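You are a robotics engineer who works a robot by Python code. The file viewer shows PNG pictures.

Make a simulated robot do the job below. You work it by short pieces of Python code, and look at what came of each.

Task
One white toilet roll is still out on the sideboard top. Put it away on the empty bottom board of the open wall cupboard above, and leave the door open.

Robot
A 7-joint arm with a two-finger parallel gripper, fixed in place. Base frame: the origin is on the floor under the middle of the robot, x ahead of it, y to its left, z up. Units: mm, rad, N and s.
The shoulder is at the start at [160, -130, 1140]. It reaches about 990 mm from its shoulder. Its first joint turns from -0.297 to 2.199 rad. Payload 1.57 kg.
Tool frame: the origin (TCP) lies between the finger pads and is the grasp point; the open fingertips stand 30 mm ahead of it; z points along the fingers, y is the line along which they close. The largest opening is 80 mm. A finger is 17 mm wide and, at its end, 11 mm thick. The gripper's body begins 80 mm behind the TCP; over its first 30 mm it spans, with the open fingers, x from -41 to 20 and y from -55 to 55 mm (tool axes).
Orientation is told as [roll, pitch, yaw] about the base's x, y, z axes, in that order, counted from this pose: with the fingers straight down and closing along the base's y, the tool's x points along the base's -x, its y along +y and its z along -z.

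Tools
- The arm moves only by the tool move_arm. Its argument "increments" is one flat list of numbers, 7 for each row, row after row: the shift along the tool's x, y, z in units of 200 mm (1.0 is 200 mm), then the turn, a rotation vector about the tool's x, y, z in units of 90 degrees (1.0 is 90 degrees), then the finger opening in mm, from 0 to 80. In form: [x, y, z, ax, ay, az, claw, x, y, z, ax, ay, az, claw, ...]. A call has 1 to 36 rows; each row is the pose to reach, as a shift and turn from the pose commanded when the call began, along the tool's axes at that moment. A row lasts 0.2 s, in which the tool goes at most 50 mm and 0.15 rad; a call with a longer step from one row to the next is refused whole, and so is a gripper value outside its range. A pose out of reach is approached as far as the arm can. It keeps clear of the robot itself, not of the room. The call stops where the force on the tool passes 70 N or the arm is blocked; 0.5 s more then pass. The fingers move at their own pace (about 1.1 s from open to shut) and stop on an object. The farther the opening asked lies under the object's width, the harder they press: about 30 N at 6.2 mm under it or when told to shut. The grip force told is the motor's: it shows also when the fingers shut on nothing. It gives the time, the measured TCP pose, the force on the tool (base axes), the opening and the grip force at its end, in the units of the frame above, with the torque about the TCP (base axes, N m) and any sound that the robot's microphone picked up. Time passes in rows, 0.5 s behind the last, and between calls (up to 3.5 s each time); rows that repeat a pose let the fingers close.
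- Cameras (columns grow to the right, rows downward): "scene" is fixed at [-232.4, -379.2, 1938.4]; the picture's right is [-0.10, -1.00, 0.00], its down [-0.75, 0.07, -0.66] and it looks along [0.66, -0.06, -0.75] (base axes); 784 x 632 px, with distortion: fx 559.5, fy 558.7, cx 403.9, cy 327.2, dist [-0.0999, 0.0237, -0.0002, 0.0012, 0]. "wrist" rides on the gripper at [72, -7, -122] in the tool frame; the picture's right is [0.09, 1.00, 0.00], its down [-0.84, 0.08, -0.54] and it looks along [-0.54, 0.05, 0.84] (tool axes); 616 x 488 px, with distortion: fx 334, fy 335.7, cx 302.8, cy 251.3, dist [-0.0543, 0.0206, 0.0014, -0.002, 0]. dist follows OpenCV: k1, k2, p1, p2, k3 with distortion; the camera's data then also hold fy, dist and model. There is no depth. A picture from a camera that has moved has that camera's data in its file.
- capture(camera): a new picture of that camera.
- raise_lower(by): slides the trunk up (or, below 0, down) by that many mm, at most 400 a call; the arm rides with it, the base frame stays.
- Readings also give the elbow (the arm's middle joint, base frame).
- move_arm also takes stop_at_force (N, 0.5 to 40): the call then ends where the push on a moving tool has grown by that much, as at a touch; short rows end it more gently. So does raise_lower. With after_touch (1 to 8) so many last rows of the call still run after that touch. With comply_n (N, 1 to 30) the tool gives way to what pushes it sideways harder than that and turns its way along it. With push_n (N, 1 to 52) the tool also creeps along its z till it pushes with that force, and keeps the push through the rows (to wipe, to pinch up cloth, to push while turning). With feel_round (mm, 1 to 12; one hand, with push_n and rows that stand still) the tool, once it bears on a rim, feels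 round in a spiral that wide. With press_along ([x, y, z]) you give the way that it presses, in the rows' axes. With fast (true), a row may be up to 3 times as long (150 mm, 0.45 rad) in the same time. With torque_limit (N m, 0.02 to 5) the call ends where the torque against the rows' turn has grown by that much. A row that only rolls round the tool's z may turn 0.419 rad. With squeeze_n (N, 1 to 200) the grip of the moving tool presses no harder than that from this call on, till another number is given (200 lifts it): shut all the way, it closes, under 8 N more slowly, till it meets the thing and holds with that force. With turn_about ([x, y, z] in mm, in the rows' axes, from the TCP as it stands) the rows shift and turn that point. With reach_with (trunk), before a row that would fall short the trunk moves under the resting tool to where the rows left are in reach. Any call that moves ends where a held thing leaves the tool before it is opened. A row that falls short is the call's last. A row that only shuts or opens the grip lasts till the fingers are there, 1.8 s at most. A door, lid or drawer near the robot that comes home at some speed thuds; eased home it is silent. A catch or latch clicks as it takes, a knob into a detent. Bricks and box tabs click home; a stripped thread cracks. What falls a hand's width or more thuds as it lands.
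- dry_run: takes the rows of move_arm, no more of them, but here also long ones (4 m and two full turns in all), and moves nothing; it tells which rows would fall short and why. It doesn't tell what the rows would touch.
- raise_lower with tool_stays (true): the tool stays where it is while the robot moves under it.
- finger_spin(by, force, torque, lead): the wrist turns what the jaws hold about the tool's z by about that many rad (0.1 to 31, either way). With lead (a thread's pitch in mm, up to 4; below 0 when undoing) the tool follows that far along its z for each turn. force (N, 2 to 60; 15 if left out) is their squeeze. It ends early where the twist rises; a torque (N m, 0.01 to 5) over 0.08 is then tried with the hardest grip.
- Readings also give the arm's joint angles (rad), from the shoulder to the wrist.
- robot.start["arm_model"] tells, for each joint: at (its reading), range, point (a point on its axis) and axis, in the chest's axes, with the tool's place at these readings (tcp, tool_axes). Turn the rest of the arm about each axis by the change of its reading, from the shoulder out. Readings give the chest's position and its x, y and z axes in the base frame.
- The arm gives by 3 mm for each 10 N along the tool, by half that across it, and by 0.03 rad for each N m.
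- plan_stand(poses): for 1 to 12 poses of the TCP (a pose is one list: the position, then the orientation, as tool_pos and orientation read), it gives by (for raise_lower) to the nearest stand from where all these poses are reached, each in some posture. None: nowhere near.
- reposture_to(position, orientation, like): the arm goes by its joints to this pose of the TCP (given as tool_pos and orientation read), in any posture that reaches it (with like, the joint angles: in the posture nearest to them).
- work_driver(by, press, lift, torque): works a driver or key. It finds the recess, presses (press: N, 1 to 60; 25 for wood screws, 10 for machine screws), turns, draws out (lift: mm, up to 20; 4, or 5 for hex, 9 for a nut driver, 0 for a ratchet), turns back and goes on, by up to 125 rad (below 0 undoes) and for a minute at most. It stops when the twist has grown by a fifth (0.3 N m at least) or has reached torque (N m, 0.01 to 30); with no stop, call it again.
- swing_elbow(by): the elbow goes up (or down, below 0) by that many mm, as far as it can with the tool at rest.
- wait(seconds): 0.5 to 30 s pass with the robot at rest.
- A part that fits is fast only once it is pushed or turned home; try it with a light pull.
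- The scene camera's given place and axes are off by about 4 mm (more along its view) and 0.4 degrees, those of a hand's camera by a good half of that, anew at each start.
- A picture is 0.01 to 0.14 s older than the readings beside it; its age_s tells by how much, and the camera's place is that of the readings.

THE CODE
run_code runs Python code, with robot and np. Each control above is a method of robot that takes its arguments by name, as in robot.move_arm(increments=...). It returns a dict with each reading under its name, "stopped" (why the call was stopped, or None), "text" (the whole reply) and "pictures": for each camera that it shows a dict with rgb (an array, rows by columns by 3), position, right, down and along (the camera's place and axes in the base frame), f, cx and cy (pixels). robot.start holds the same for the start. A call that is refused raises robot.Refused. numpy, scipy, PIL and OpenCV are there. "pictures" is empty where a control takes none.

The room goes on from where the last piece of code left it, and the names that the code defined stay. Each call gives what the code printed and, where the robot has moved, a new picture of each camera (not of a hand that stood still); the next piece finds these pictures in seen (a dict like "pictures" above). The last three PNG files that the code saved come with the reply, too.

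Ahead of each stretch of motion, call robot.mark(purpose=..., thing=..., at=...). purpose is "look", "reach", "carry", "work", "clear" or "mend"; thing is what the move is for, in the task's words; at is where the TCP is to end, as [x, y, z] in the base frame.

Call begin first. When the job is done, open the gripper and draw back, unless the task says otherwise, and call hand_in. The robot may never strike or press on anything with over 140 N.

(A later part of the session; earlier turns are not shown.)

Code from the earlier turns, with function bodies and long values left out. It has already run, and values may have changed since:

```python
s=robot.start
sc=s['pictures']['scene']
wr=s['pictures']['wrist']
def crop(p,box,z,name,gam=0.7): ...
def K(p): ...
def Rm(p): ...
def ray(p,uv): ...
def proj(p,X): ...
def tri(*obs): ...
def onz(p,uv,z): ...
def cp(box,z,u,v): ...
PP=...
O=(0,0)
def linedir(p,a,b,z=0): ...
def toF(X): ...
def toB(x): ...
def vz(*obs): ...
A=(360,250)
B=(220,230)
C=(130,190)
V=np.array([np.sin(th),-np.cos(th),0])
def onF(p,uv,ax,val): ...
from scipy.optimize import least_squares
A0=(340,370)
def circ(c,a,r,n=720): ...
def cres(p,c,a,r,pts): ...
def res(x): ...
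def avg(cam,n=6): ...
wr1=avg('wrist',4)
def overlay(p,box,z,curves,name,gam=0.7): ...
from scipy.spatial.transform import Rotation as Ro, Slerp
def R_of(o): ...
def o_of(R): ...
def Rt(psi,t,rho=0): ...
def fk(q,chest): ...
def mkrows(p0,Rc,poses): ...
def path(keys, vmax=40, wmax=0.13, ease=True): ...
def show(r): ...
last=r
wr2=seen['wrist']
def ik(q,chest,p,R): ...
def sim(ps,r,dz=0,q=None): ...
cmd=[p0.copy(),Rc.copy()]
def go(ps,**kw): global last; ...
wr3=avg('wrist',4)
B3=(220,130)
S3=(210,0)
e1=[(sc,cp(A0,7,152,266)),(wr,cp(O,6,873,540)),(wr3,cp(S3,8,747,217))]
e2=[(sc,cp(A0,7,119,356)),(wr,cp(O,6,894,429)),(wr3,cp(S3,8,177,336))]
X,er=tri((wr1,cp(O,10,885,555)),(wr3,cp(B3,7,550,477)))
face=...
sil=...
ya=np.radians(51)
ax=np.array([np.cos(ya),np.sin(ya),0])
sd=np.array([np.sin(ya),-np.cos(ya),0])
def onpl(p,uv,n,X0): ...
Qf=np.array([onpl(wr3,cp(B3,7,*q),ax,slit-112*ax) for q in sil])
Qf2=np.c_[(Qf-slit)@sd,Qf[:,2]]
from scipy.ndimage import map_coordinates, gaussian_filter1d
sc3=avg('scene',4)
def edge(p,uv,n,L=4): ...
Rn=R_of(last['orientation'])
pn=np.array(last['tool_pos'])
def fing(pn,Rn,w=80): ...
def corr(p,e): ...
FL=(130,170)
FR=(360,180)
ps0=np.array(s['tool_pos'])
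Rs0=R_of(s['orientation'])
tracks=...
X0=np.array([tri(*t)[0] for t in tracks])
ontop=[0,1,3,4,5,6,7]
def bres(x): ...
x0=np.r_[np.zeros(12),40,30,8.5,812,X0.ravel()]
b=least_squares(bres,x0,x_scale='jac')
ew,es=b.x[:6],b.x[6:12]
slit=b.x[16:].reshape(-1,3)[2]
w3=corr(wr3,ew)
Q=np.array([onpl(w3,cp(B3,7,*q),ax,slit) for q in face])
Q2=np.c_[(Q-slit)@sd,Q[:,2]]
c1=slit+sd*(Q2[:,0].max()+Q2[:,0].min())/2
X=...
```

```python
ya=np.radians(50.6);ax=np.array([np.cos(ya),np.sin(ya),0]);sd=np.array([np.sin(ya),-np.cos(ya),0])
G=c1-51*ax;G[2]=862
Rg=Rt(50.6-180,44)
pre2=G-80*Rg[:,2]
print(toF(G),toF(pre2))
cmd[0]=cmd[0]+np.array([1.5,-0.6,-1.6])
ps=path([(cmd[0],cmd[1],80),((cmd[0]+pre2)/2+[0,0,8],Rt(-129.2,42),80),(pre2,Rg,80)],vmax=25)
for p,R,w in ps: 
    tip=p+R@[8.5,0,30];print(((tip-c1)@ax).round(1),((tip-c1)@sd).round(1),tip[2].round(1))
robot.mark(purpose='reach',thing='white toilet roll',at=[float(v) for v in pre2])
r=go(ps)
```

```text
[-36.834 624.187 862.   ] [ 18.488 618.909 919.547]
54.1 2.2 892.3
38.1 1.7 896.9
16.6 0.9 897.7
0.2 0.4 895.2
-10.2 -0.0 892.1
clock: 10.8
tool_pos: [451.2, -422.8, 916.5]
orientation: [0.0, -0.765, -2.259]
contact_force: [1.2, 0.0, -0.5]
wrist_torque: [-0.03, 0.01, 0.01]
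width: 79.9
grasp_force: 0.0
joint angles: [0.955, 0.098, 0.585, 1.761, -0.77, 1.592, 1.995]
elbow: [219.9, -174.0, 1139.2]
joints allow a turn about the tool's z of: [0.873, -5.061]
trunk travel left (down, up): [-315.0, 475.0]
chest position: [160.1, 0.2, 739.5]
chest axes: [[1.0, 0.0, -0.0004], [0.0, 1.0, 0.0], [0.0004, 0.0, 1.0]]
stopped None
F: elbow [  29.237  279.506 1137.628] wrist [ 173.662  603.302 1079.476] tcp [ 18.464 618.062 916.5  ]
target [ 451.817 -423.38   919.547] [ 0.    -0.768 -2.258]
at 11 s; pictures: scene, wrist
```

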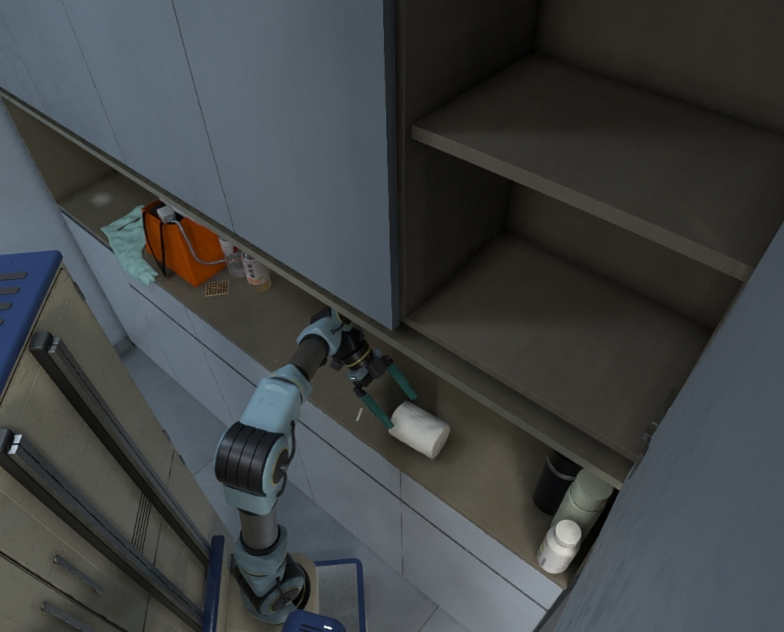

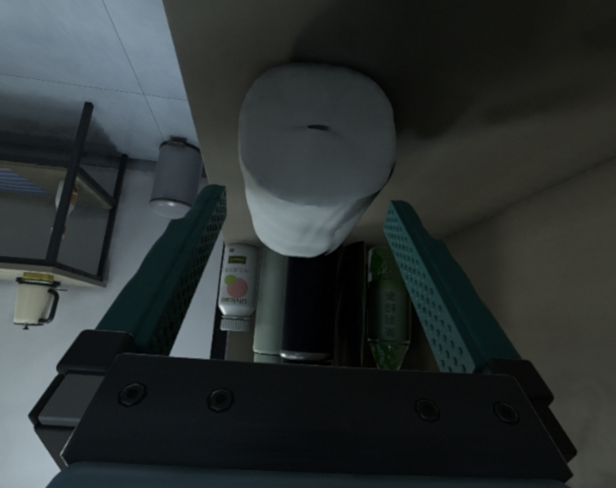

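```python
wr4=seen['wrist'];w4=corr(wr4,ew);sc4=seen['scene']
pn=np.array(last['tool_pos']);Rn=R_of(last['orientation'])
overlay(w4,(220,50,420,270),5,[Q,[slit]],'a.png',0.55)
for vv in range(100,185,8):
    out=[]
    for sg in(-1,1):
        q=proj(w4,Q);side=q[(q[:,0]-317)*sg>30];side=side[np.argsort(side[:,1])]
        uu=np.interp(vv,side[:,1],side[:,0]);e=edge(w4,(uu,vv),(1,0),6);Y=onpl(w4,e,ax,slit)
        out+=[(Y-pn)@Rn[:,1],Y[2]]
    print(vv,np.round(out,1))
```

```text
100 [-35.5 849.9  35.3 841.4]
108 [-36.3 854.4  37.  845.8]
116 [-36.6 858.9  37.5 850.4]
124 [-36.5 863.2  38.  854.8]
132 [-36.3 867.4  38.5 859.2]
140 [-35.9 871.6  38.5 863.5]
148 [-35.4 875.6  38.7 867.8]
156 [-34.6 879.6  36.3 872.3]
164 [-31.9 883.4  38.3 876.3]
172 [-29.4 887.1  35.7 880.7]
180 [-25.3 890.7  35.2 884.8]
at 11 s; pictures: a.png
```

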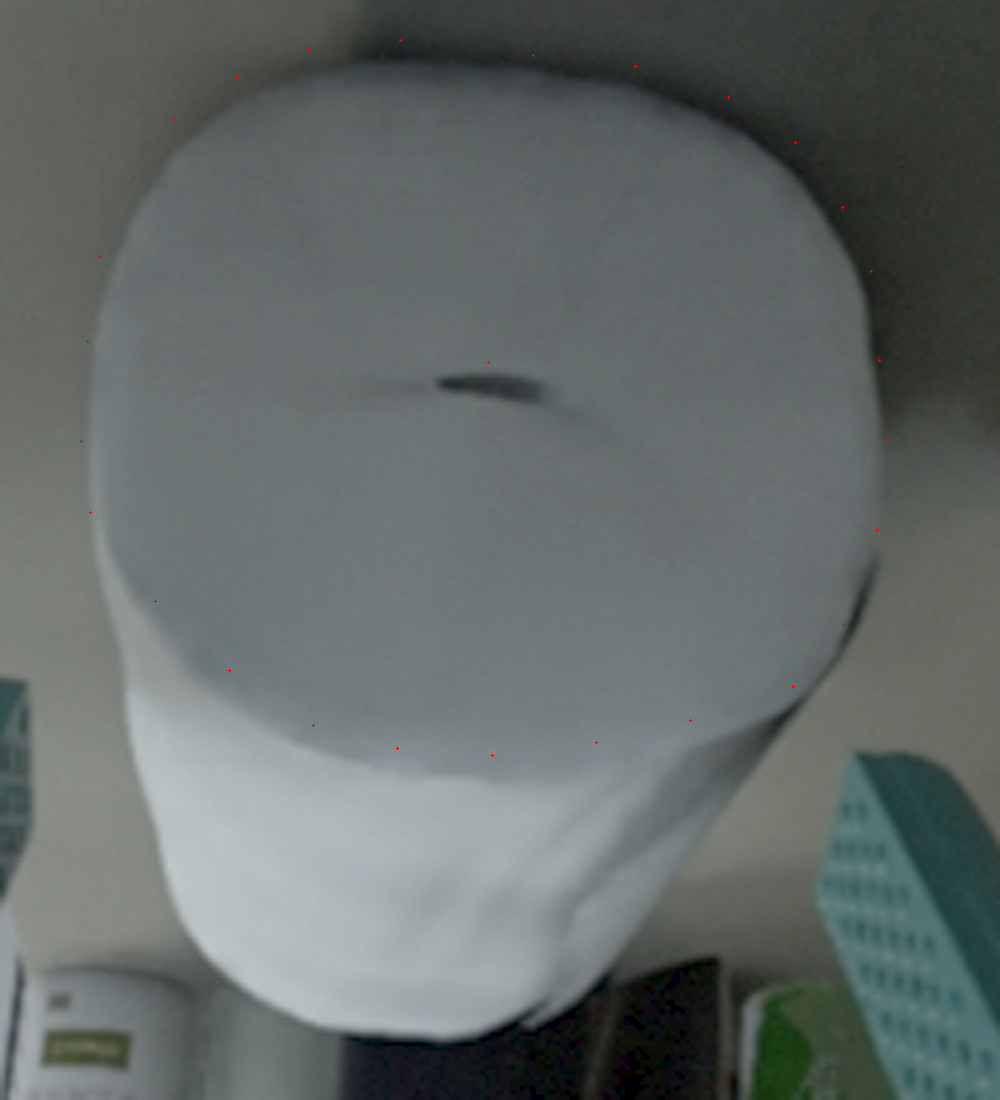

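```python
B4=(220,50)
X,er=tri((w3,cp(B3,7,550,477)),(w4,cp(B4,5,490,386)));print(X,er,(X-slit)@ax)
X,er=tri((w3,cp(B3,7,550,477)),(w4,cp(B4,5,490,386)),(corr(wr,ew),cp(O,10,885,555)));print(X,er,(X-slit)@ax)
for q in [(110,620),(126,690),(133,755),(155,830),(172,900),(205,955),(878,560),(840,660),(785,730),(700,845),(620,960)]:
    print(q,[ (l,round((onpl(w4,cp(B4,5,*q),ax,c1-l*ax)-pn)@Rn[:,1],1),round(onpl(w4,cp(B4,5,*q),ax,c1-l*ax)[2])) for l in (25,50,80,112)])
overlay(corr(sc4,es),(355,365,465,465),10,fing(pn,Rn),'a.png',0.6)
```

```text
[ 440.974 -437.175  851.778] [0.5, 0.5] -12.967055004471565
[ 448.883 -426.859  859.382] [1.3, 1.1, 0.5] 0.02444918950853582
(110, 620) [(25, np.float64(-36.2), 876), (50, np.float64(-40.3), 864), (80, np.float64(-45.1), 850), (112, np.float64(-50.3), 835)]
(126, 690) [(25, np.float64(-33.7), 884), (50, np.float64(-37.4), 873), (80, np.float64(-41.8), 860), (112, np.float64(-46.5), 846)]
(133, 755) [(25, np.float64(-32.2), 891), (50, np.float64(-35.6), 881), (80, np.float64(-39.8), 870), (112, np.float64(-44.2), 857)]
(155, 830) [(25, np.float64(-29.1), 899), (50, np.float64(-32.1), 891), (80, np.float64(-35.7), 880), (112, np.float64(-39.5), 870)]
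(172, 900) [(25, np.float64(-26.7), 906), (50, np.float64(-29.3), 899), (80, np.float64(-32.4), 890), (112, np.float64(-35.7), 881)]
(205, 955) [(25, np.float64(-22.8), 912), (50, np.float64(-24.8), 905), (80, np.float64(-27.2), 897), (112, np.float64(-29.8), 889)]
(878, 560) [(25, np.float64(47.0), 861), (50, np.float64(55.6), 846), (80, np.float64(65.9), 829), (112, np.float64(77.0), 811)]
(840, 660) [(25, np.float64(42.6), 873), (50, np.float64(50.6), 861), (80, np.float64(60.1), 846), (112, np.float64(70.3), 830)]
(785, 730) [(25, np.float64(36.5), 882), (50, np.float64(43.6), 871), (80, np.float64(52.0), 858), (112, np.float64(61.0), 843)]
(700, 845) [(25, np.float64(27.5), 896), (50, np.float64(33.2), 887), (80, np.float64(40.0), 876), (112, np.float64(47.2), 864)]
(620, 960) [(25, np.float64(19.5), 909), (50, np.float64(23.9), 902), (80, np.float64(29.2), 894), (112, np.float64(34.9), 885)]
at 11 s; pictures: a.png
```

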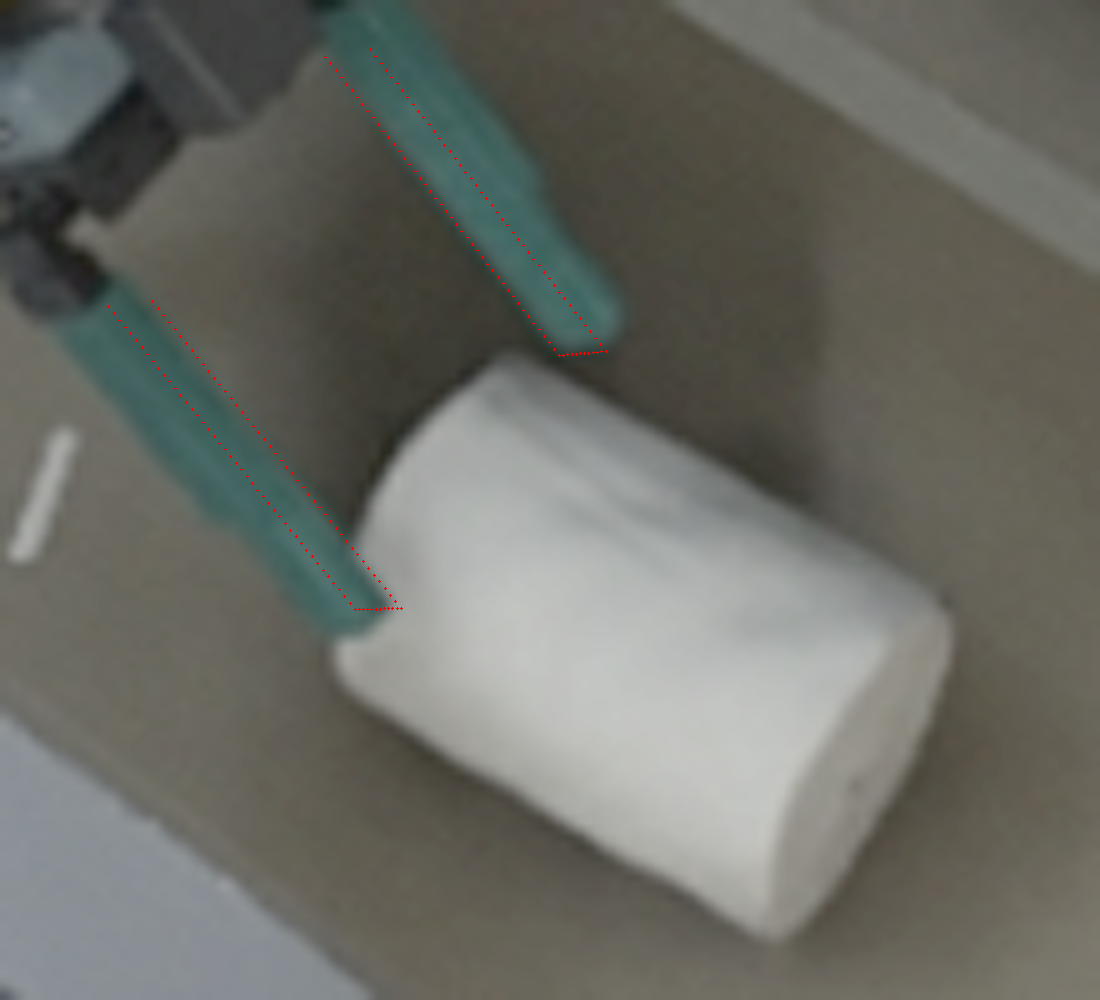

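```python
cmd[0],cmd[1]=pn.copy(),Rn.copy()
tgt=pn+Rn@[-1,0.5,79]
robot.mark(purpose='reach',thing='white toilet roll',at=[float(v) for v in tgt])
ps=[(pn+(tgt-pn)*k/8,Rn,80) for k in range(1,9)]
r=go(ps,stop_at_force=8)
```

```text
clock: 14.9
tool_pos: [418.7, -465.8, 863.9]
orientation: [0.0, -0.765, -2.257]
contact_force: [0.3, 0.5, -0.7]
wrist_torque: [-0.02, -0.02, -0.03]
width: 79.9
grasp_force: 0.1
joint angles: [1.023, 0.099, 0.513, 1.904, -0.813, 1.4, 2.0]
elbow: [216.8, -185.0, 1137.8]
joints allow a turn about the tool's z of: [0.873, -5.061]
trunk travel left (down, up): [-315.0, 475.0]
chest position: [160.1, 0.1, 739.5]
chest axes: [[1.0, 0.0, -0.0004], [0.0, 1.0, 0.0001], [0.0004, -0.0001, 1.0]]
stopped None
F: elbow [  21.312  281.251 1137.408] wrist [ 117.98   609.465 1027.796] tcp [-34.942 625.347 863.9  ]
target [ 416.379 -465.932  860.203] [ 0.    -0.765 -2.259]
at 15 s; pictures: scene, wrist
```

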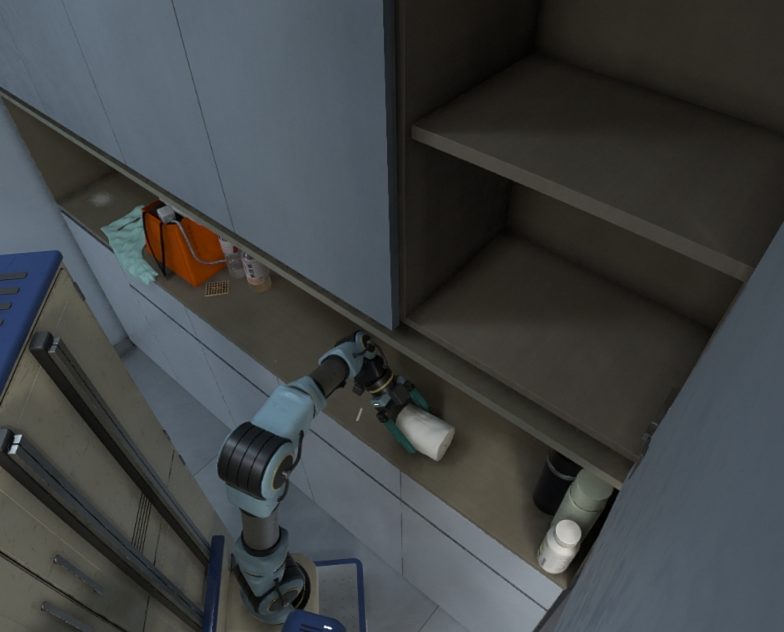

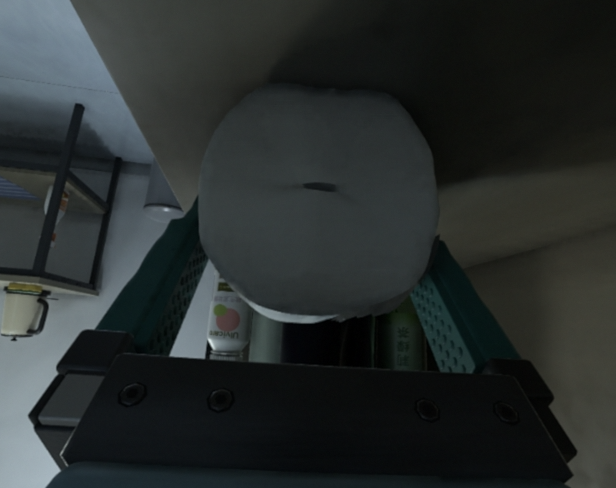

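```python
w5=corr(seen['wrist'],ew);sc5=corr(seen['scene'],es)
pn=np.array(last['tool_pos']);Rn=R_of(last['orientation'])
overlay(sc5,(365,375,465,475),10,fing(pn,Rn),'a.png',0.6)
overlay(w5,(170,60,470,350),4,[Q-ax*14,[slit-ax*14]]+fing(pn,Rn),'b.png',0.55)
for l in (5,10,15,20):
    print(l,[(Rn.T@(onpl(w5,q,ax,slit-l*ax)-pn)).round(1) for q in[(198.5,200),(439,210)]],onpl(w5,(320,186),ax,slit-l*ax))
```

```text
5 [array([ 27.8, -35.7, -34.9]), array([ 30. ,  33.2, -32.5])] [ 445.124 -430.274  862.552]
10 [array([ 25.6, -37.1, -30.1]), array([ 27.8,  35.6, -27.6])] [ 442.301 -434.425  860.251]
15 [array([ 23.3, -38.6, -25.3]), array([ 25.6,  38.1, -22.6])] [ 439.477 -438.577  857.95 ]
20 [array([ 21. , -40. , -20.5]), array([ 23.5,  40.5, -17.7])] [ 436.654 -442.728  855.649]
at 15 s; pictures: a.png, b.png
```

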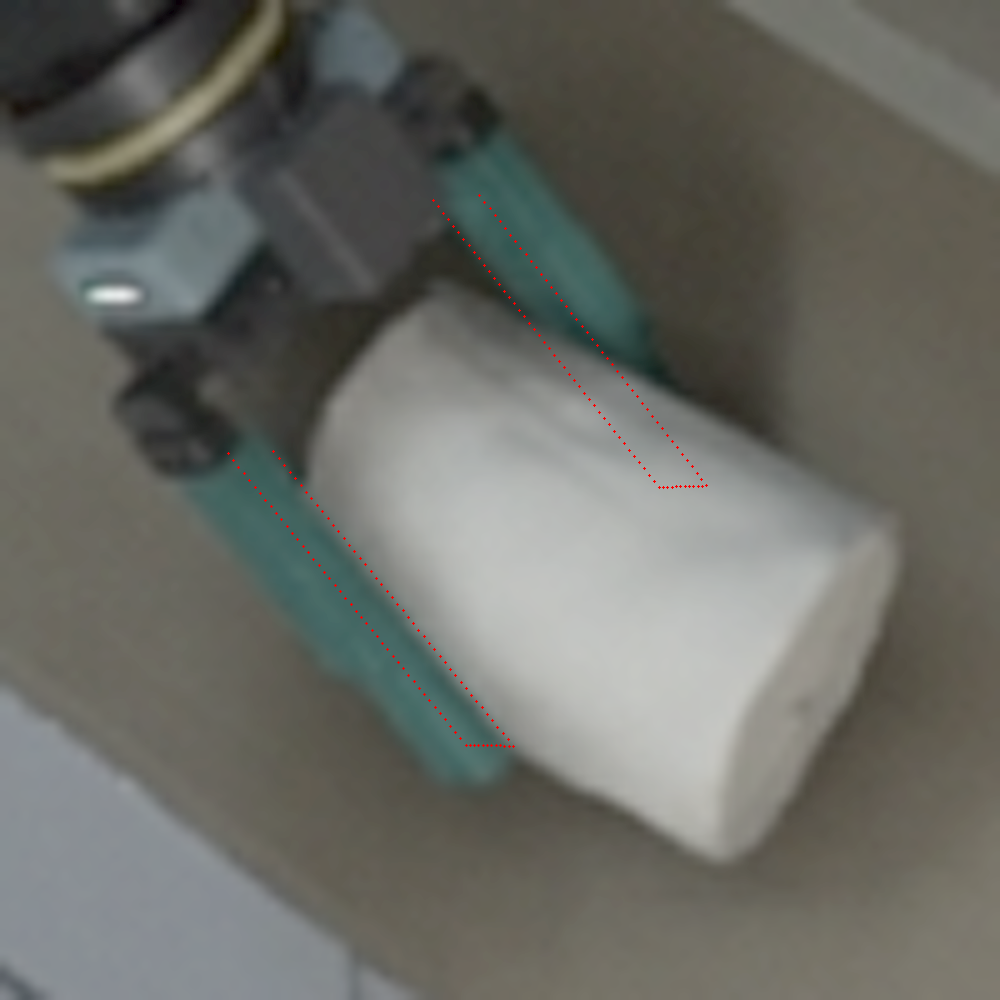

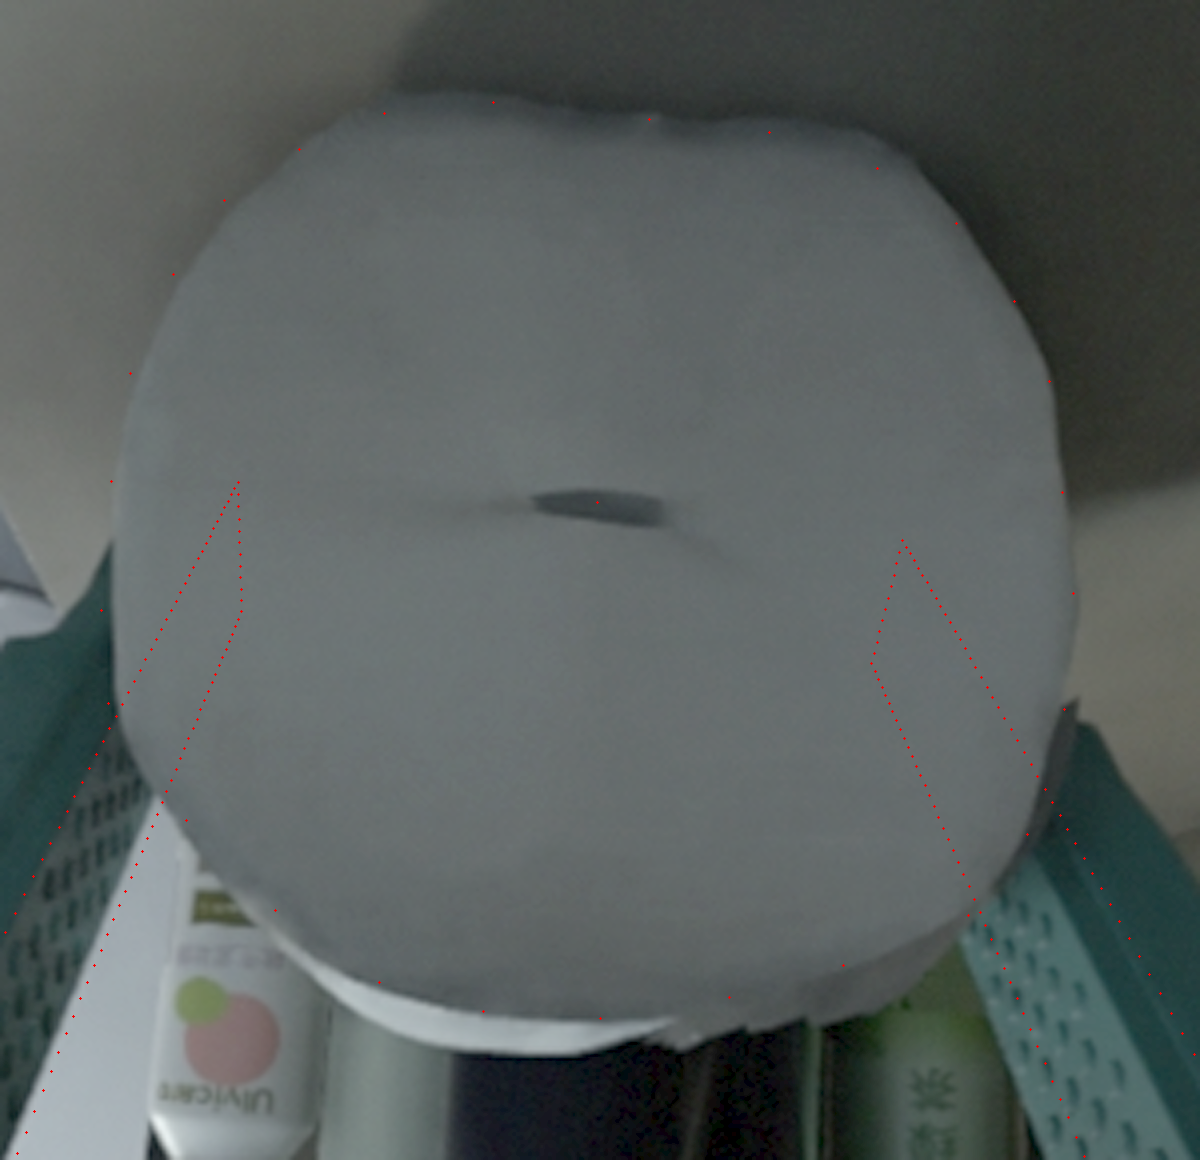

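```python
cmd[0],cmd[1]=pn.copy(),Rn.copy()
robot.mark(purpose='reach',thing='white toilet roll',at=[float(v) for v in pn])
r=go([(pn,Rn,0)]*2,squeeze_n=22)
S=corr(sc,es)
for n,uv in dict(end=(1134,1170),seam2top=(556,748)).items(): print(n,onF(S,cp(O,2,*uv),2,820))
Xs=b.x[16:].reshape(-1,3);print('lower seam',toF(Xs[9]),toF(Xs[10]))
for v in (535,555,575):
    print('v',v)
    for n,uv in dict(ledgelow=cp(A,7,0,527),ledgeup=cp(A,7,0,480),doorcorner=cp(A,7,226,564),doorback=cp(A,7,277,522),doorseam=cp(C,6,630,258),boardL=cp(A,7,326,472),boardR=cp((540,380),5,497,383),shelfL=cp((370,0),5,210,623),shelfLlow=cp((370,0),5,210,692),ledgeR=cp((540,380),5,415,520)).items():
        print('  ',n,onF(S,uv,1,v))
W0=corr(wr,ew)
print('ledge low',vz((S,cp(A,7,0,527)),(W0,cp(O,6,0,537))),vz((S,cp(C,6,1199,708)),(W0,cp(B,6,0,260))))
print('ledge up',vz((S,cp(A,7,0,480)),(W0,cp(O,6,0,627))),vz((S,cp(C,6,1199,660)),(W0,cp(B,6,0,335))))
print('door low',vz((S,cp(A,7,0,425)),(W0,cp(O,2,0,248))),vz((S,cp(C,6,1199,612)),(W0,cp(B,6,0,415))))
print('back',onF(S,cp((370,0),5,672,1152),2,1300))
```

```text
clock: 17.8
tool_pos: [419.0, -465.6, 864.4]
orientation: [-0.005, -0.764, -2.251]
contact_force: [0.5, -0.5, -0.6]
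mean force: [0.04, -0.11, 0.15]
wrist_torque: [0.0, 0.0, 0.04]
width: 41.9
grasp_force: 16.0
joint angles: [1.021, 0.101, 0.511, 1.902, -0.812, 1.403, 1.997]
elbow: [216.8, -185.0, 1137.8]
joints allow a turn about the tool's z of: [0.873, -5.061]
trunk travel left (down, up): [-315.0, 475.0]
chest position: [160.1, 0.1, 739.5]
chest axes: [[1.0, 0.0, -0.0004], [0.0, 1.0, 0.0001], [0.0004, -0.0001, 1.0]]
stopped None
F: elbow [  21.202  282.042 1137.256] wrist [ 117.93   610.258 1027.701] tcp [-34.589 625.418 864.4  ]
target [ 418.7 -465.8  863.9] [ 0.    -0.765 -2.257]
end [-468.365  551.87   820.   ]
seam2top [340.907 545.886 820.   ]
lower seam [348.011 545.478 647.99 ] [347.748 547.443  62.621]
v 535
   ledgelow [  20.08   535.    1241.727]
   ledgeup [  18.676  535.    1259.297]
   doorcorner [ -51.13   535.    1280.099]
   doorback [ -66.091  535.    1304.789]
   doorseam [ 336.179  535.    1277.049]
   boardL [ -79.67   535.    1330.219]
   boardR [-445.507  535.    1333.177]
   shelfL [ -85.78   535.    1638.884]
   shelfLlow [ -86.002  535.    1622.571]
   ledgeR [-447.355  535.    1260.962]
v 555
   ledgelow [  40.945  555.    1209.518]
   ledgeup [  39.476  555.    1227.903]
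   doorcorner [ -33.566  555.    1249.67 ]
   doorback [ -49.221  555.    1275.505]
   doorseam [ 371.704  555.    1246.479]
   boardL [ -63.43   555.    1302.115]
   boardR [-446.233  555.    1305.21 ]
   shelfL [ -69.824  555.    1625.094]
   shelfLlow [ -70.056  555.    1608.024]
   ledgeR [-448.166  555.    1229.645]
v 575
   ledgelow [  61.811  575.    1177.31 ]
   ledgeup [  60.277  575.    1196.51 ]
   doorcorner [ -16.003  575.    1219.242]
   doorback [ -32.352  575.    1246.221]
   doorseam [ 407.228  575.    1215.909]
   boardL [ -47.19  575.   1274.01]
   boardR [-446.959  575.    1277.242]
   shelfL [ -53.868  575.    1611.303]
   shelfLlow [ -54.109  575.    1593.477]
   ledgeR [-448.977  575.    1198.329]
ledge low [ 561.326 1199.331] [ 539.164 1229.183]
ledge up [ 559.723 1220.49 ] [ 548.92  1235.802]
door low [ 553.116 1251.608] [ 553.97  1249.762]
back [ -63.443  833.973 1300.   ]
at 18 s; pictures: scene, wrist
```

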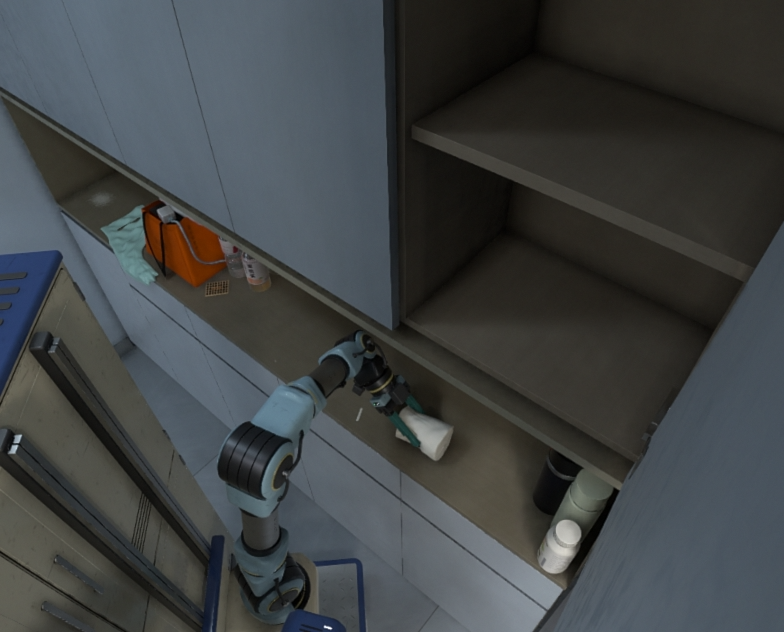

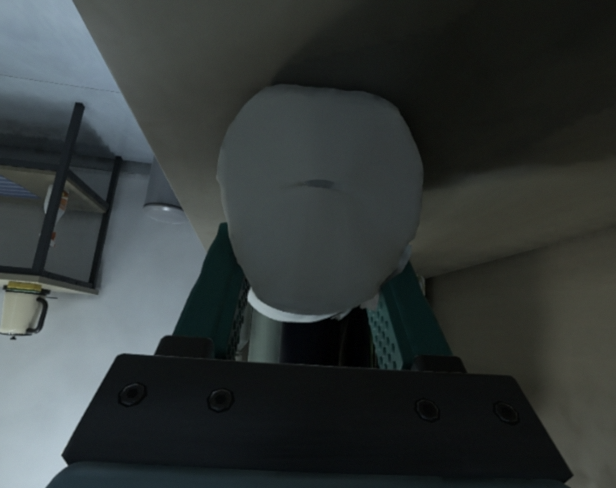

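```python
crop(seen['scene'],(365,375,465,475),9,'a.png',0.6)
pn=np.array(last['tool_pos']);Rn=R_of(last['orientation'])
hv=np.degrees(np.arctan2(V[1],V[0]));print(hv)
Rplace=Rt(hv-25,44)
keys=[(pn,Rn,0),(toB([-32,618,915]),Rn,0),(toB([-90,500,960]),Rt(-105,44),0),(toB([-170,415,990]),Rt(hv-40,44),0)]
ps=path(keys);q=sim(ps,last);print(robot.dry_run(increments=mkrows(pn,Rn,ps))['text'])
print()
ps2=path([(keys[-1][0]+[0,0,400],keys[-1][1],0),(toB([-235,560,1380]),Rplace,0),(toB([-270,665,1370]),Rplace,0)])
q=sim(ps2,last,400,q)
```

```text
-44.85
[ 1.02  0.09  0.52  1.86 -0.8   1.44  1.96] el [  23.  277. 1138.] wr [ 122.  610. 1046.] tcp [-33. 624. 883.] cam [102. 604. 922.] 0.0
[ 1.02  0.06  0.52  1.81 -0.78  1.49  1.9 ] el [  26.  264. 1140.] wr [ 123.  604. 1075.] tcp [-32. 619. 913.] cam [103. 598. 951.] 0.0
[ 1.06 -0.06  0.5   1.88 -0.75  1.4   1.75] el [  36.  218. 1144.] wr [ 114.  565. 1094.] tcp [-39. 598. 932.] cam [ 93. 562. 970.] 0.0
[ 1.08 -0.21  0.44  1.97 -0.7   1.28  1.57] el [  51.  162. 1141.] wr [  95.  517. 1105.] tcp [-53. 566. 943.] cam [ 74. 516. 981.] 0.0
[ 1.03 -0.31  0.32  2.06 -0.66  1.19  1.41] el [  54.  122. 1135.] wr [  71.  479. 1107.] tcp [-70. 533. 951.] cam [ 52. 472. 988.] 0.04
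[ 0.88 -0.31  0.13  2.13 -0.67  1.16  1.28] el [  34.  118. 1135.] wr [  43.  474. 1085.] tcp [-89. 502. 959.] cam [ 27. 429. 997.] 0.229
[ 0.83 -0.31  0.01  2.19 -0.65  1.11  1.08] el [  25.  118. 1135.] wr [  13.  470. 1064.] tcp [-110.  474.  970.] cam [  -3.  388. 1007.] 0.424
[ 0.95 -0.31 -0.04  2.23 -0.53  1.03  0.77] el [  33.  119. 1135.] wr [ -38.  461. 1050.] tcp [-134.  447.  979.] cam [ -37.  351. 1017.] 0.602
[ 1.18 -0.31 -0.06  2.24 -0.31  0.96  0.38] el [  51.  123. 1135.] wr [-100.  437. 1047.] tcp [-156.  427.  986.] cam [ -68.  323. 1024.] 0.7
[ 1.39 -0.31 -0.06  2.23 -0.08  0.93  0.05] el [  68.  132. 1135.] wr [-146.  408. 1051.] tcp [-170.  415.  990.] cam [ -88.  306. 1028.] 0.715
would fall short: row 5, 6, 7, 8, 9, 10 (row 5: joint 2 at its end (1 is at the shoulder); short by 9.0 mm and 0.017 rad; the last pose is in reach with the trunk moved by -300.0 mm; with reach_with the robot looks for a place from which the rows are in reach)

[ 1.47 -0.31 -0.04  2.2   0.02  0.89 -0.06] el [  75.  137. 1535.] wr [-157.  401. 1461.] tcp [-178.  431. 1389.] cam [ -99.  320. 1427.] 0.628
[ 1.5  -0.31 -0.03  2.15  0.09  0.84 -0.15] el [  77.  138. 1535.] wr [-162.  401. 1478.] tcp [-191.  456. 1388.] cam [-117.  341. 1425.] 0.491
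[ 1.49 -0.31 -0.03  2.09  0.15  0.79 -0.23] el [  76.  138. 1535.] wr [-163.  404. 1501.] tcp [-205.  488. 1385.] cam [-138.  369. 1423.] 0.315
[ 1.47 -0.31 -0.04  2.02  0.2   0.76 -0.31] el [  74.  137. 1535.] wr [-162.  407. 1525.] tcp [-220.  521. 1383.] cam [-160.  398. 1421.] 0.141
[ 1.43 -0.3  -0.06  1.96  0.24  0.74 -0.38] el [  67.  139. 1536.] wr [-165.  413. 1542.] tcp [-233.  554. 1380.] cam [-180.  428. 1418.] 0.0
[ 1.42 -0.21 -0.04  1.9   0.25  0.72 -0.37] el [  47.  166. 1542.] wr [-179.  446. 1539.] tcp [-245.  588. 1378.] cam [-194.  461. 1415.] 0.0
[ 1.42 -0.13 -0.02  1.83  0.23  0.7  -0.34] el [  27.  194. 1544.] wr [-190.  479. 1536.] tcp [-257.  621. 1374.] cam [-205.  494. 1412.] 0.0
[ 1.41 -0.06 -0.    1.77  0.21  0.68 -0.3 ] el [  12.  216. 1544.] wr [-199.  506. 1534.] tcp [-265.  648. 1372.] cam [-214.  521. 1410.] 0.0
[ 1.41 -0.02  0.01  1.73  0.2   0.68 -0.28] el [   3.  230. 1544.] wr [-204.  523. 1532.] tcp [-270.  665. 1370.] cam [-219.  538. 1408.] 0.0
at 21 s; pictures: scene, wrist, a.png
```

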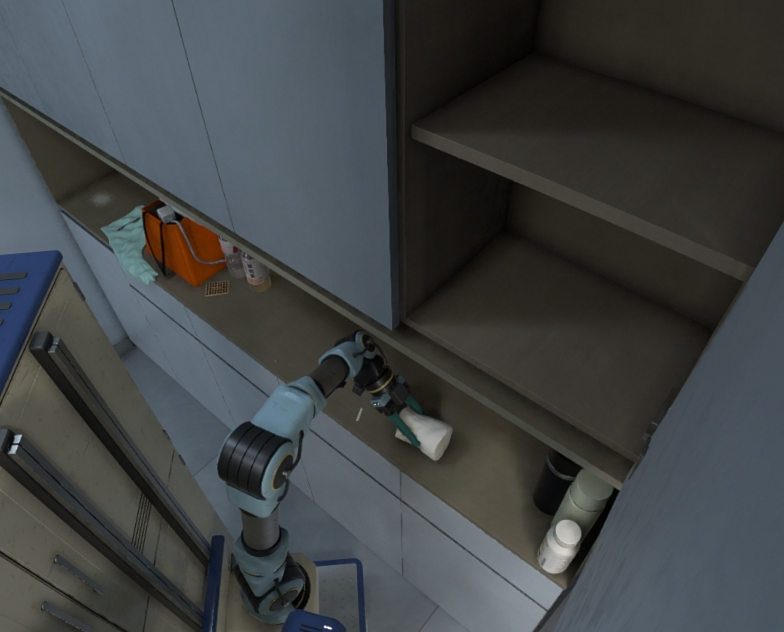

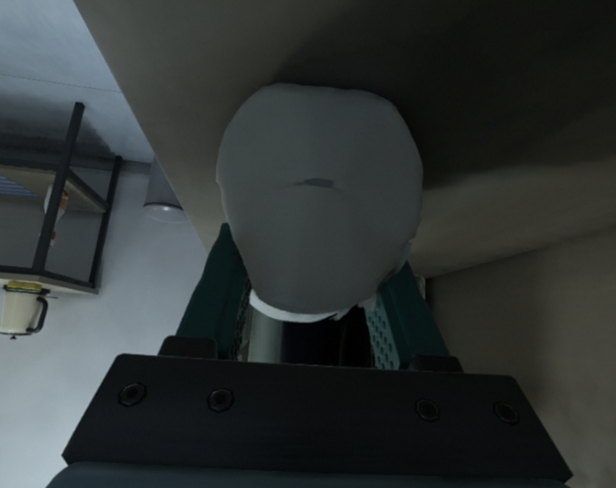

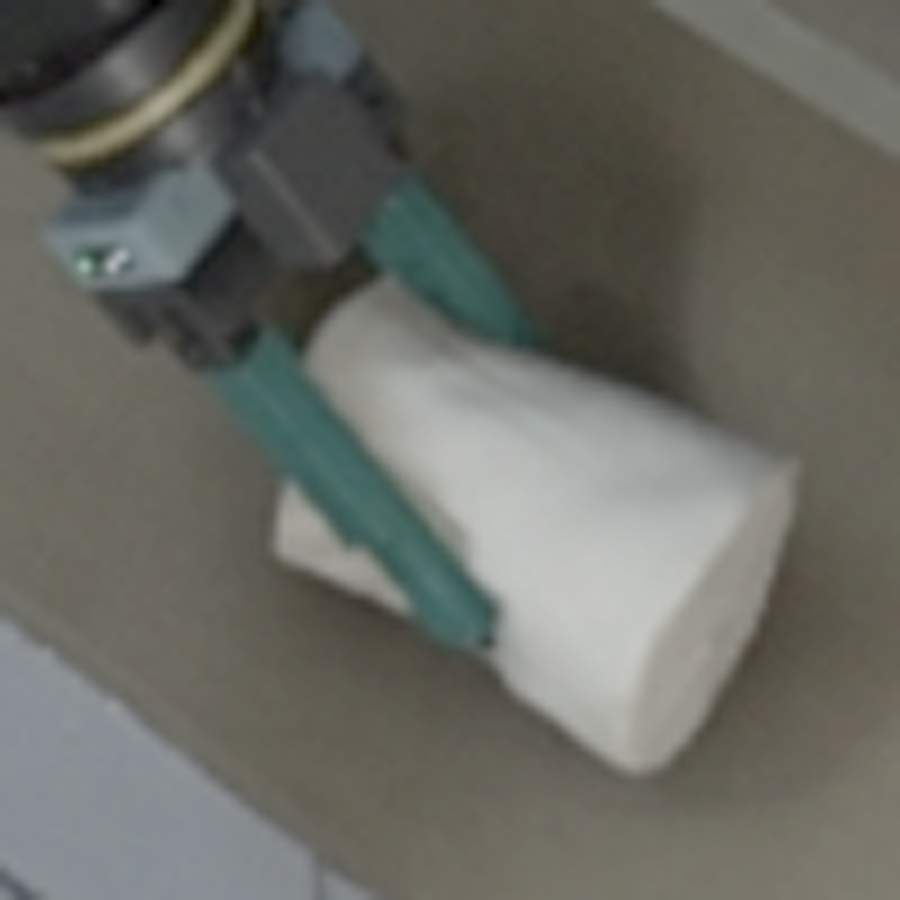

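```python
Rh=Rt(hv-80,44)
keys=[(pn,Rn,0),(toB([-25,600,912]),Rn,0),(toB([20,470,965]),Rt(hv-85,44),0),(toB([-40,452,1110]),Rt(hv-85,44),0),(toB([-190,452,1185]),Rh,0)]
ps=path(keys);q=sim(ps,last);print(robot.dry_run(increments=mkrows(pn,Rn,ps))['text'])
print()
ps2=path([(keys[-1][0]+[0,0,200],keys[-1][1],0),(toB([-240,560,1382]),Rt(hv-48,44),0),(toB([-255,672,1362]),Rplace,0)])
q=sim(ps2,last,200,q)
```

```text
[ 1.02  0.07  0.52  1.88 -0.79  1.43  1.96] el [  24.  271. 1139.] wr [ 123.  603. 1045.] tcp [-32. 618. 883.] cam [103. 598. 921.] 0.0
[ 1.02  0.02  0.52  1.86 -0.76  1.48  1.91] el [  30.  249. 1142.] wr [ 129.  587. 1073.] tcp [-26. 602. 910.] cam [109. 581. 949.] 0.0
[ 1.01 -0.07  0.53  1.89 -0.71  1.52  1.89] el [  38.  215. 1144.] wr [ 142.  555. 1090.] tcp [-14. 569. 928.] cam [122. 549. 966.] 0.0
[ 1.   -0.16  0.54  1.94 -0.66  1.55  1.88] el [  46.  180. 1143.] wr [ 155.  519. 1100.] tcp [ -1. 534. 938.] cam [135. 514. 976.] 0.0
[ 0.98 -0.25  0.55  1.97 -0.61  1.58  1.86] el [  53.  145. 1139.] wr [ 168.  484. 1109.] tcp [ 12. 498. 947.] cam [147. 479. 985.] 0.0
[ 0.95 -0.31  0.53  1.96 -0.58  1.65  1.82] el [  56.  117. 1133.] wr [ 175.  456. 1130.] tcp [ 20. 469. 969.] cam [ 155.  450. 1007.] 0.004
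[ 0.9  -0.31  0.46  1.88 -0.61  1.73  1.75] el [  48.  116. 1134.] wr [ 166.  454. 1164.] tcp [  11.  461. 1006.] cam [ 147.  442. 1044.] 0.027
[ 0.85 -0.31  0.39  1.79 -0.64  1.79  1.67] el [  41.  116. 1134.] wr [ 153.  451. 1200.] tcp [  -2.  456. 1042.] cam [ 133.  437. 1080.] 0.031
[ 0.83 -0.31  0.33  1.69 -0.68  1.84  1.58] el [  37.  117. 1134.] wr [ 137.  446. 1236.] tcp [ -19.  453. 1078.] cam [ 117.  434. 1115.] 0.023
[ 0.84 -0.31  0.28  1.59 -0.72  1.87  1.47] el [  36.  117. 1135.] wr [ 115.  440. 1272.] tcp [ -40.  452. 1110.] cam [  95.  433. 1148.] 0.004
[ 0.85 -0.31  0.2   1.51 -0.74  1.86  1.34] el [  34.  119. 1135.] wr [  86.  435. 1298.] tcp [ -69.  452. 1136.] cam [  66.  430. 1174.] 0.0
[ 0.86 -0.3   0.12  1.45 -0.76  1.83  1.22] el [  31.  123. 1136.] wr [  52.  432. 1318.] tcp [-103.  452. 1156.] cam [  32.  427. 1194.] 0.0
[ 0.87 -0.29  0.04  1.39 -0.76  1.78  1.11] el [  28.  128. 1137.] wr [  16.  429. 1333.] tcp [-139.  452. 1172.] cam [  -5.  425. 1209.] 0.0
[ 0.88 -0.27 -0.04  1.35 -0.75  1.73  1.02] el [  25.  134. 1138.] wr [ -16.  426. 1343.] tcp [-170.  452. 1181.] cam [ -37.  423. 1219.] 0.0
[ 0.88 -0.26 -0.09  1.32 -0.74  1.7   0.96] el [  23.  138. 1139.] wr [ -36.  425. 1347.] tcp [-190.  452. 1185.] cam [ -57.  421. 1223.] 0.0
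every row is in reach

[ 0.87 -0.26 -0.12  1.32 -0.71  1.65  0.9 ] el [  21.  139. 1339.] wr [ -46.  425. 1547.] tcp [-198.  462. 1385.] cam [ -67.  423. 1423.] 0.0
[ 0.85 -0.25 -0.18  1.31 -0.66  1.57  0.8 ] el [  17.  143. 1340.] wr [ -62.  427. 1547.] tcp [-209.  479. 1385.] cam [ -83.  427. 1422.] 0.0
[ 0.83 -0.22 -0.25  1.29 -0.58  1.48  0.67] el [  13.  152. 1341.] wr [ -82.  432. 1546.] tcp [-221.  503. 1384.] cam [-102.  435. 1422.] 0.0
[ 0.8  -0.19 -0.33  1.26 -0.48  1.41  0.54] el [   8.  166. 1343.] wr [-102.  441. 1545.] tcp [-231.  529. 1383.] cam [-122.  447. 1421.] 0.0
[ 0.78 -0.14 -0.41  1.22 -0.36  1.34  0.38] el [   5.  183. 1344.] wr [-122.  454. 1544.] tcp [-239.  557. 1382.] cam [-141.  462. 1420.] 0.0
[ 0.77 -0.08 -0.49  1.17 -0.21  1.29  0.22] el [   2.  206. 1344.] wr [-142.  471. 1541.] tcp [-245.  587. 1379.] cam [-160.  481. 1417.] 0.0
[ 0.78 -0.01 -0.56  1.12 -0.03  1.26  0.04] el [  -1.  236. 1343.] wr [-162.  493. 1535.] tcp [-251.  622. 1373.] cam [-179.  505. 1411.] 0.0
[ 0.82  0.07 -0.6   1.07  0.13  1.25 -0.11] el [  -4.  265. 1339.] wr [-179.  515. 1528.] tcp [-254.  653. 1366.] cam [-195.  529. 1404.] 0.0
[ 0.85  0.12 -0.61  1.03  0.23  1.26 -0.2 ] el [  -8.  283. 1336.] wr [-189.  530. 1524.] tcp [-255.  672. 1362.] cam [-204.  545. 1400.] 0.0
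at 21 s; pictures: scene, wrist
```

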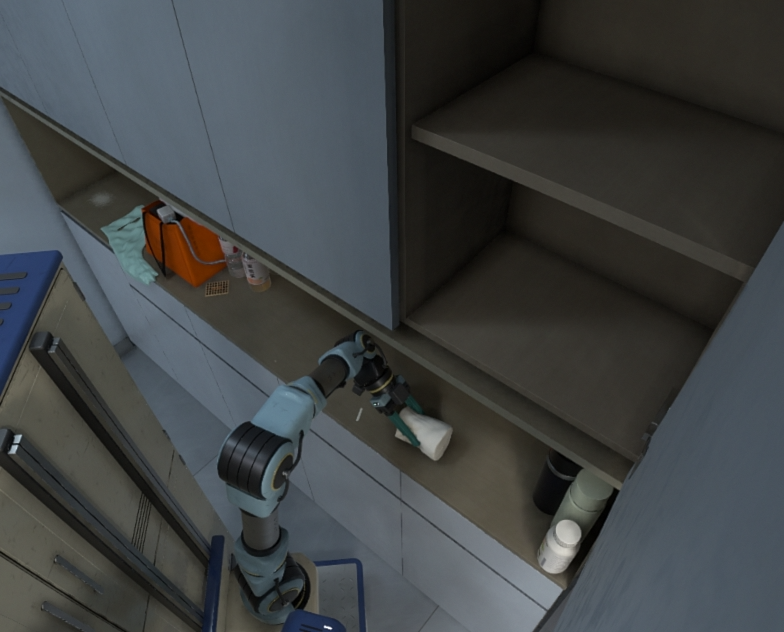

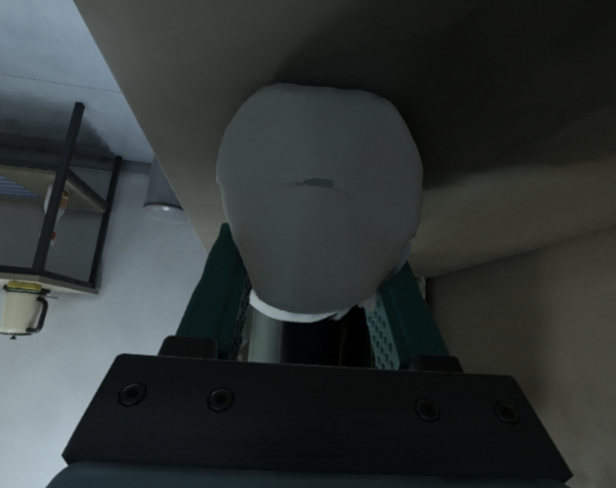

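```python
keys=[(cmd[0],cmd[1],0),(toB([-22,600,912]),Rn,0),(toB([38,470,965]),Rt(hv-85,44),0),(toB([-22,452,1112]),Rt(hv-85,44),0),(toB([-190,452,1185]),Rh,0)]
ps=path(keys,vmax=36)
t=robot.dry_run(increments=mkrows(cmd[0],cmd[1],ps))['text'];print(len(ps),t)
if t.startswith('every'):
    robot.mark(purpose='carry',thing='white toilet roll',at=[float(v) for v in keys[-1][0]])
    r=go(ps,squeeze_n=12)
```

```text
17 every row is in reach
clock: 25.4
tool_pos: [183.0, -455.1, 1185.9]
orientation: [0.004, -0.771, -2.186]
contact_force: [-0.4, 0.1, -1.0]
wrist_torque: [0.01, -0.02, -0.03]
width: 41.9
grasp_force: 14.3
joint angles: [0.885, -0.264, -0.099, 1.325, -0.738, 1.695, 0.958]
elbow: [113.6, -79.6, 1137.3]
joints allow a turn about the tool's z of: [2.094, -4.014]
trunk travel left (down, up): [-315.0, 475.0]
chest position: [160.0, 0.2, 739.2]
chest axes: [[1.0, 0.0001, -0.0002], [-0.0001, 1.0, 0.0], [0.0002, 0.0, 1.0]]
stopped None
F: elbow [  23.259  137.355 1138.63 ] wrist [ -39.651  423.508 1346.578] tcp [-193.584  450.7   1185.9  ]
target [ 186.45  -453.476 1185.   ] [ 0.    -0.768 -2.179]
at 26 s; pictures: scene, wrist
```

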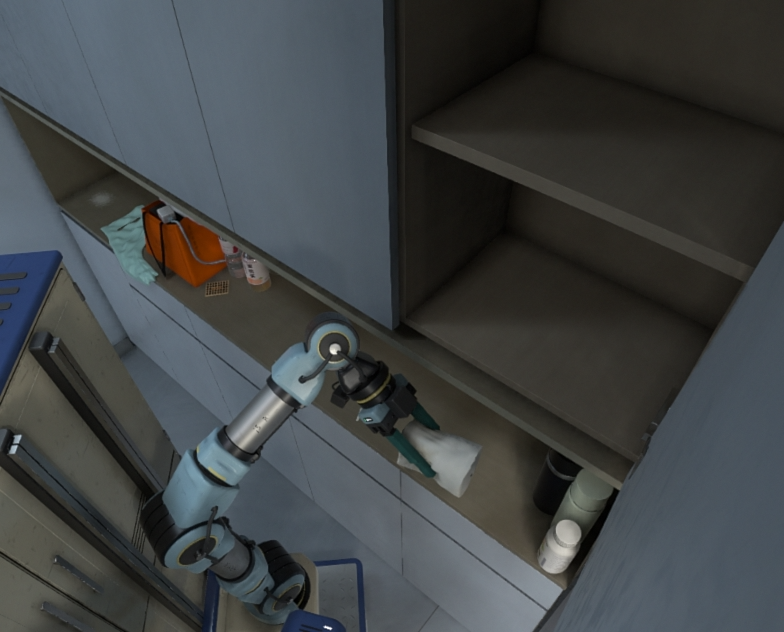

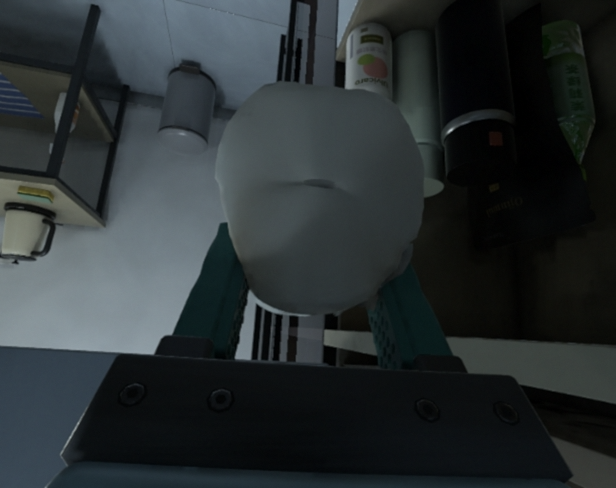

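```python
w6=corr(seen['wrist'],ew)
lowe=edge(w6,(560,341),(0,1),6);upe=edge(w6,(590,392),(0,1),8);print(lowe,upe,toF(w6['position']))
print('ledge low',vz((S,cp(A,7,0,527)),(w6,lowe)),'up',vz((S,cp(A,7,0,480)),(w6,upe)))
print('door low',onF(w6,(5,346),0,-460),onF(w6,(150,354),0,-460))
crop(w6,(308,280,616,488),4,'a.png',0.5)
crop(seen['scene'],(360,380,500,510),7,'b.png',0.6)
```

```text
[560.  341.5] [590.  398.2] [ -61.225  418.588 1223.501]
ledge low [ 546.783 1222.751] up [ 546.318 1241.531]
door low [-460.     208.277 1259.62 ] [-460.     346.574 1260.078]
at 26 s; pictures: a.png, b.png
```

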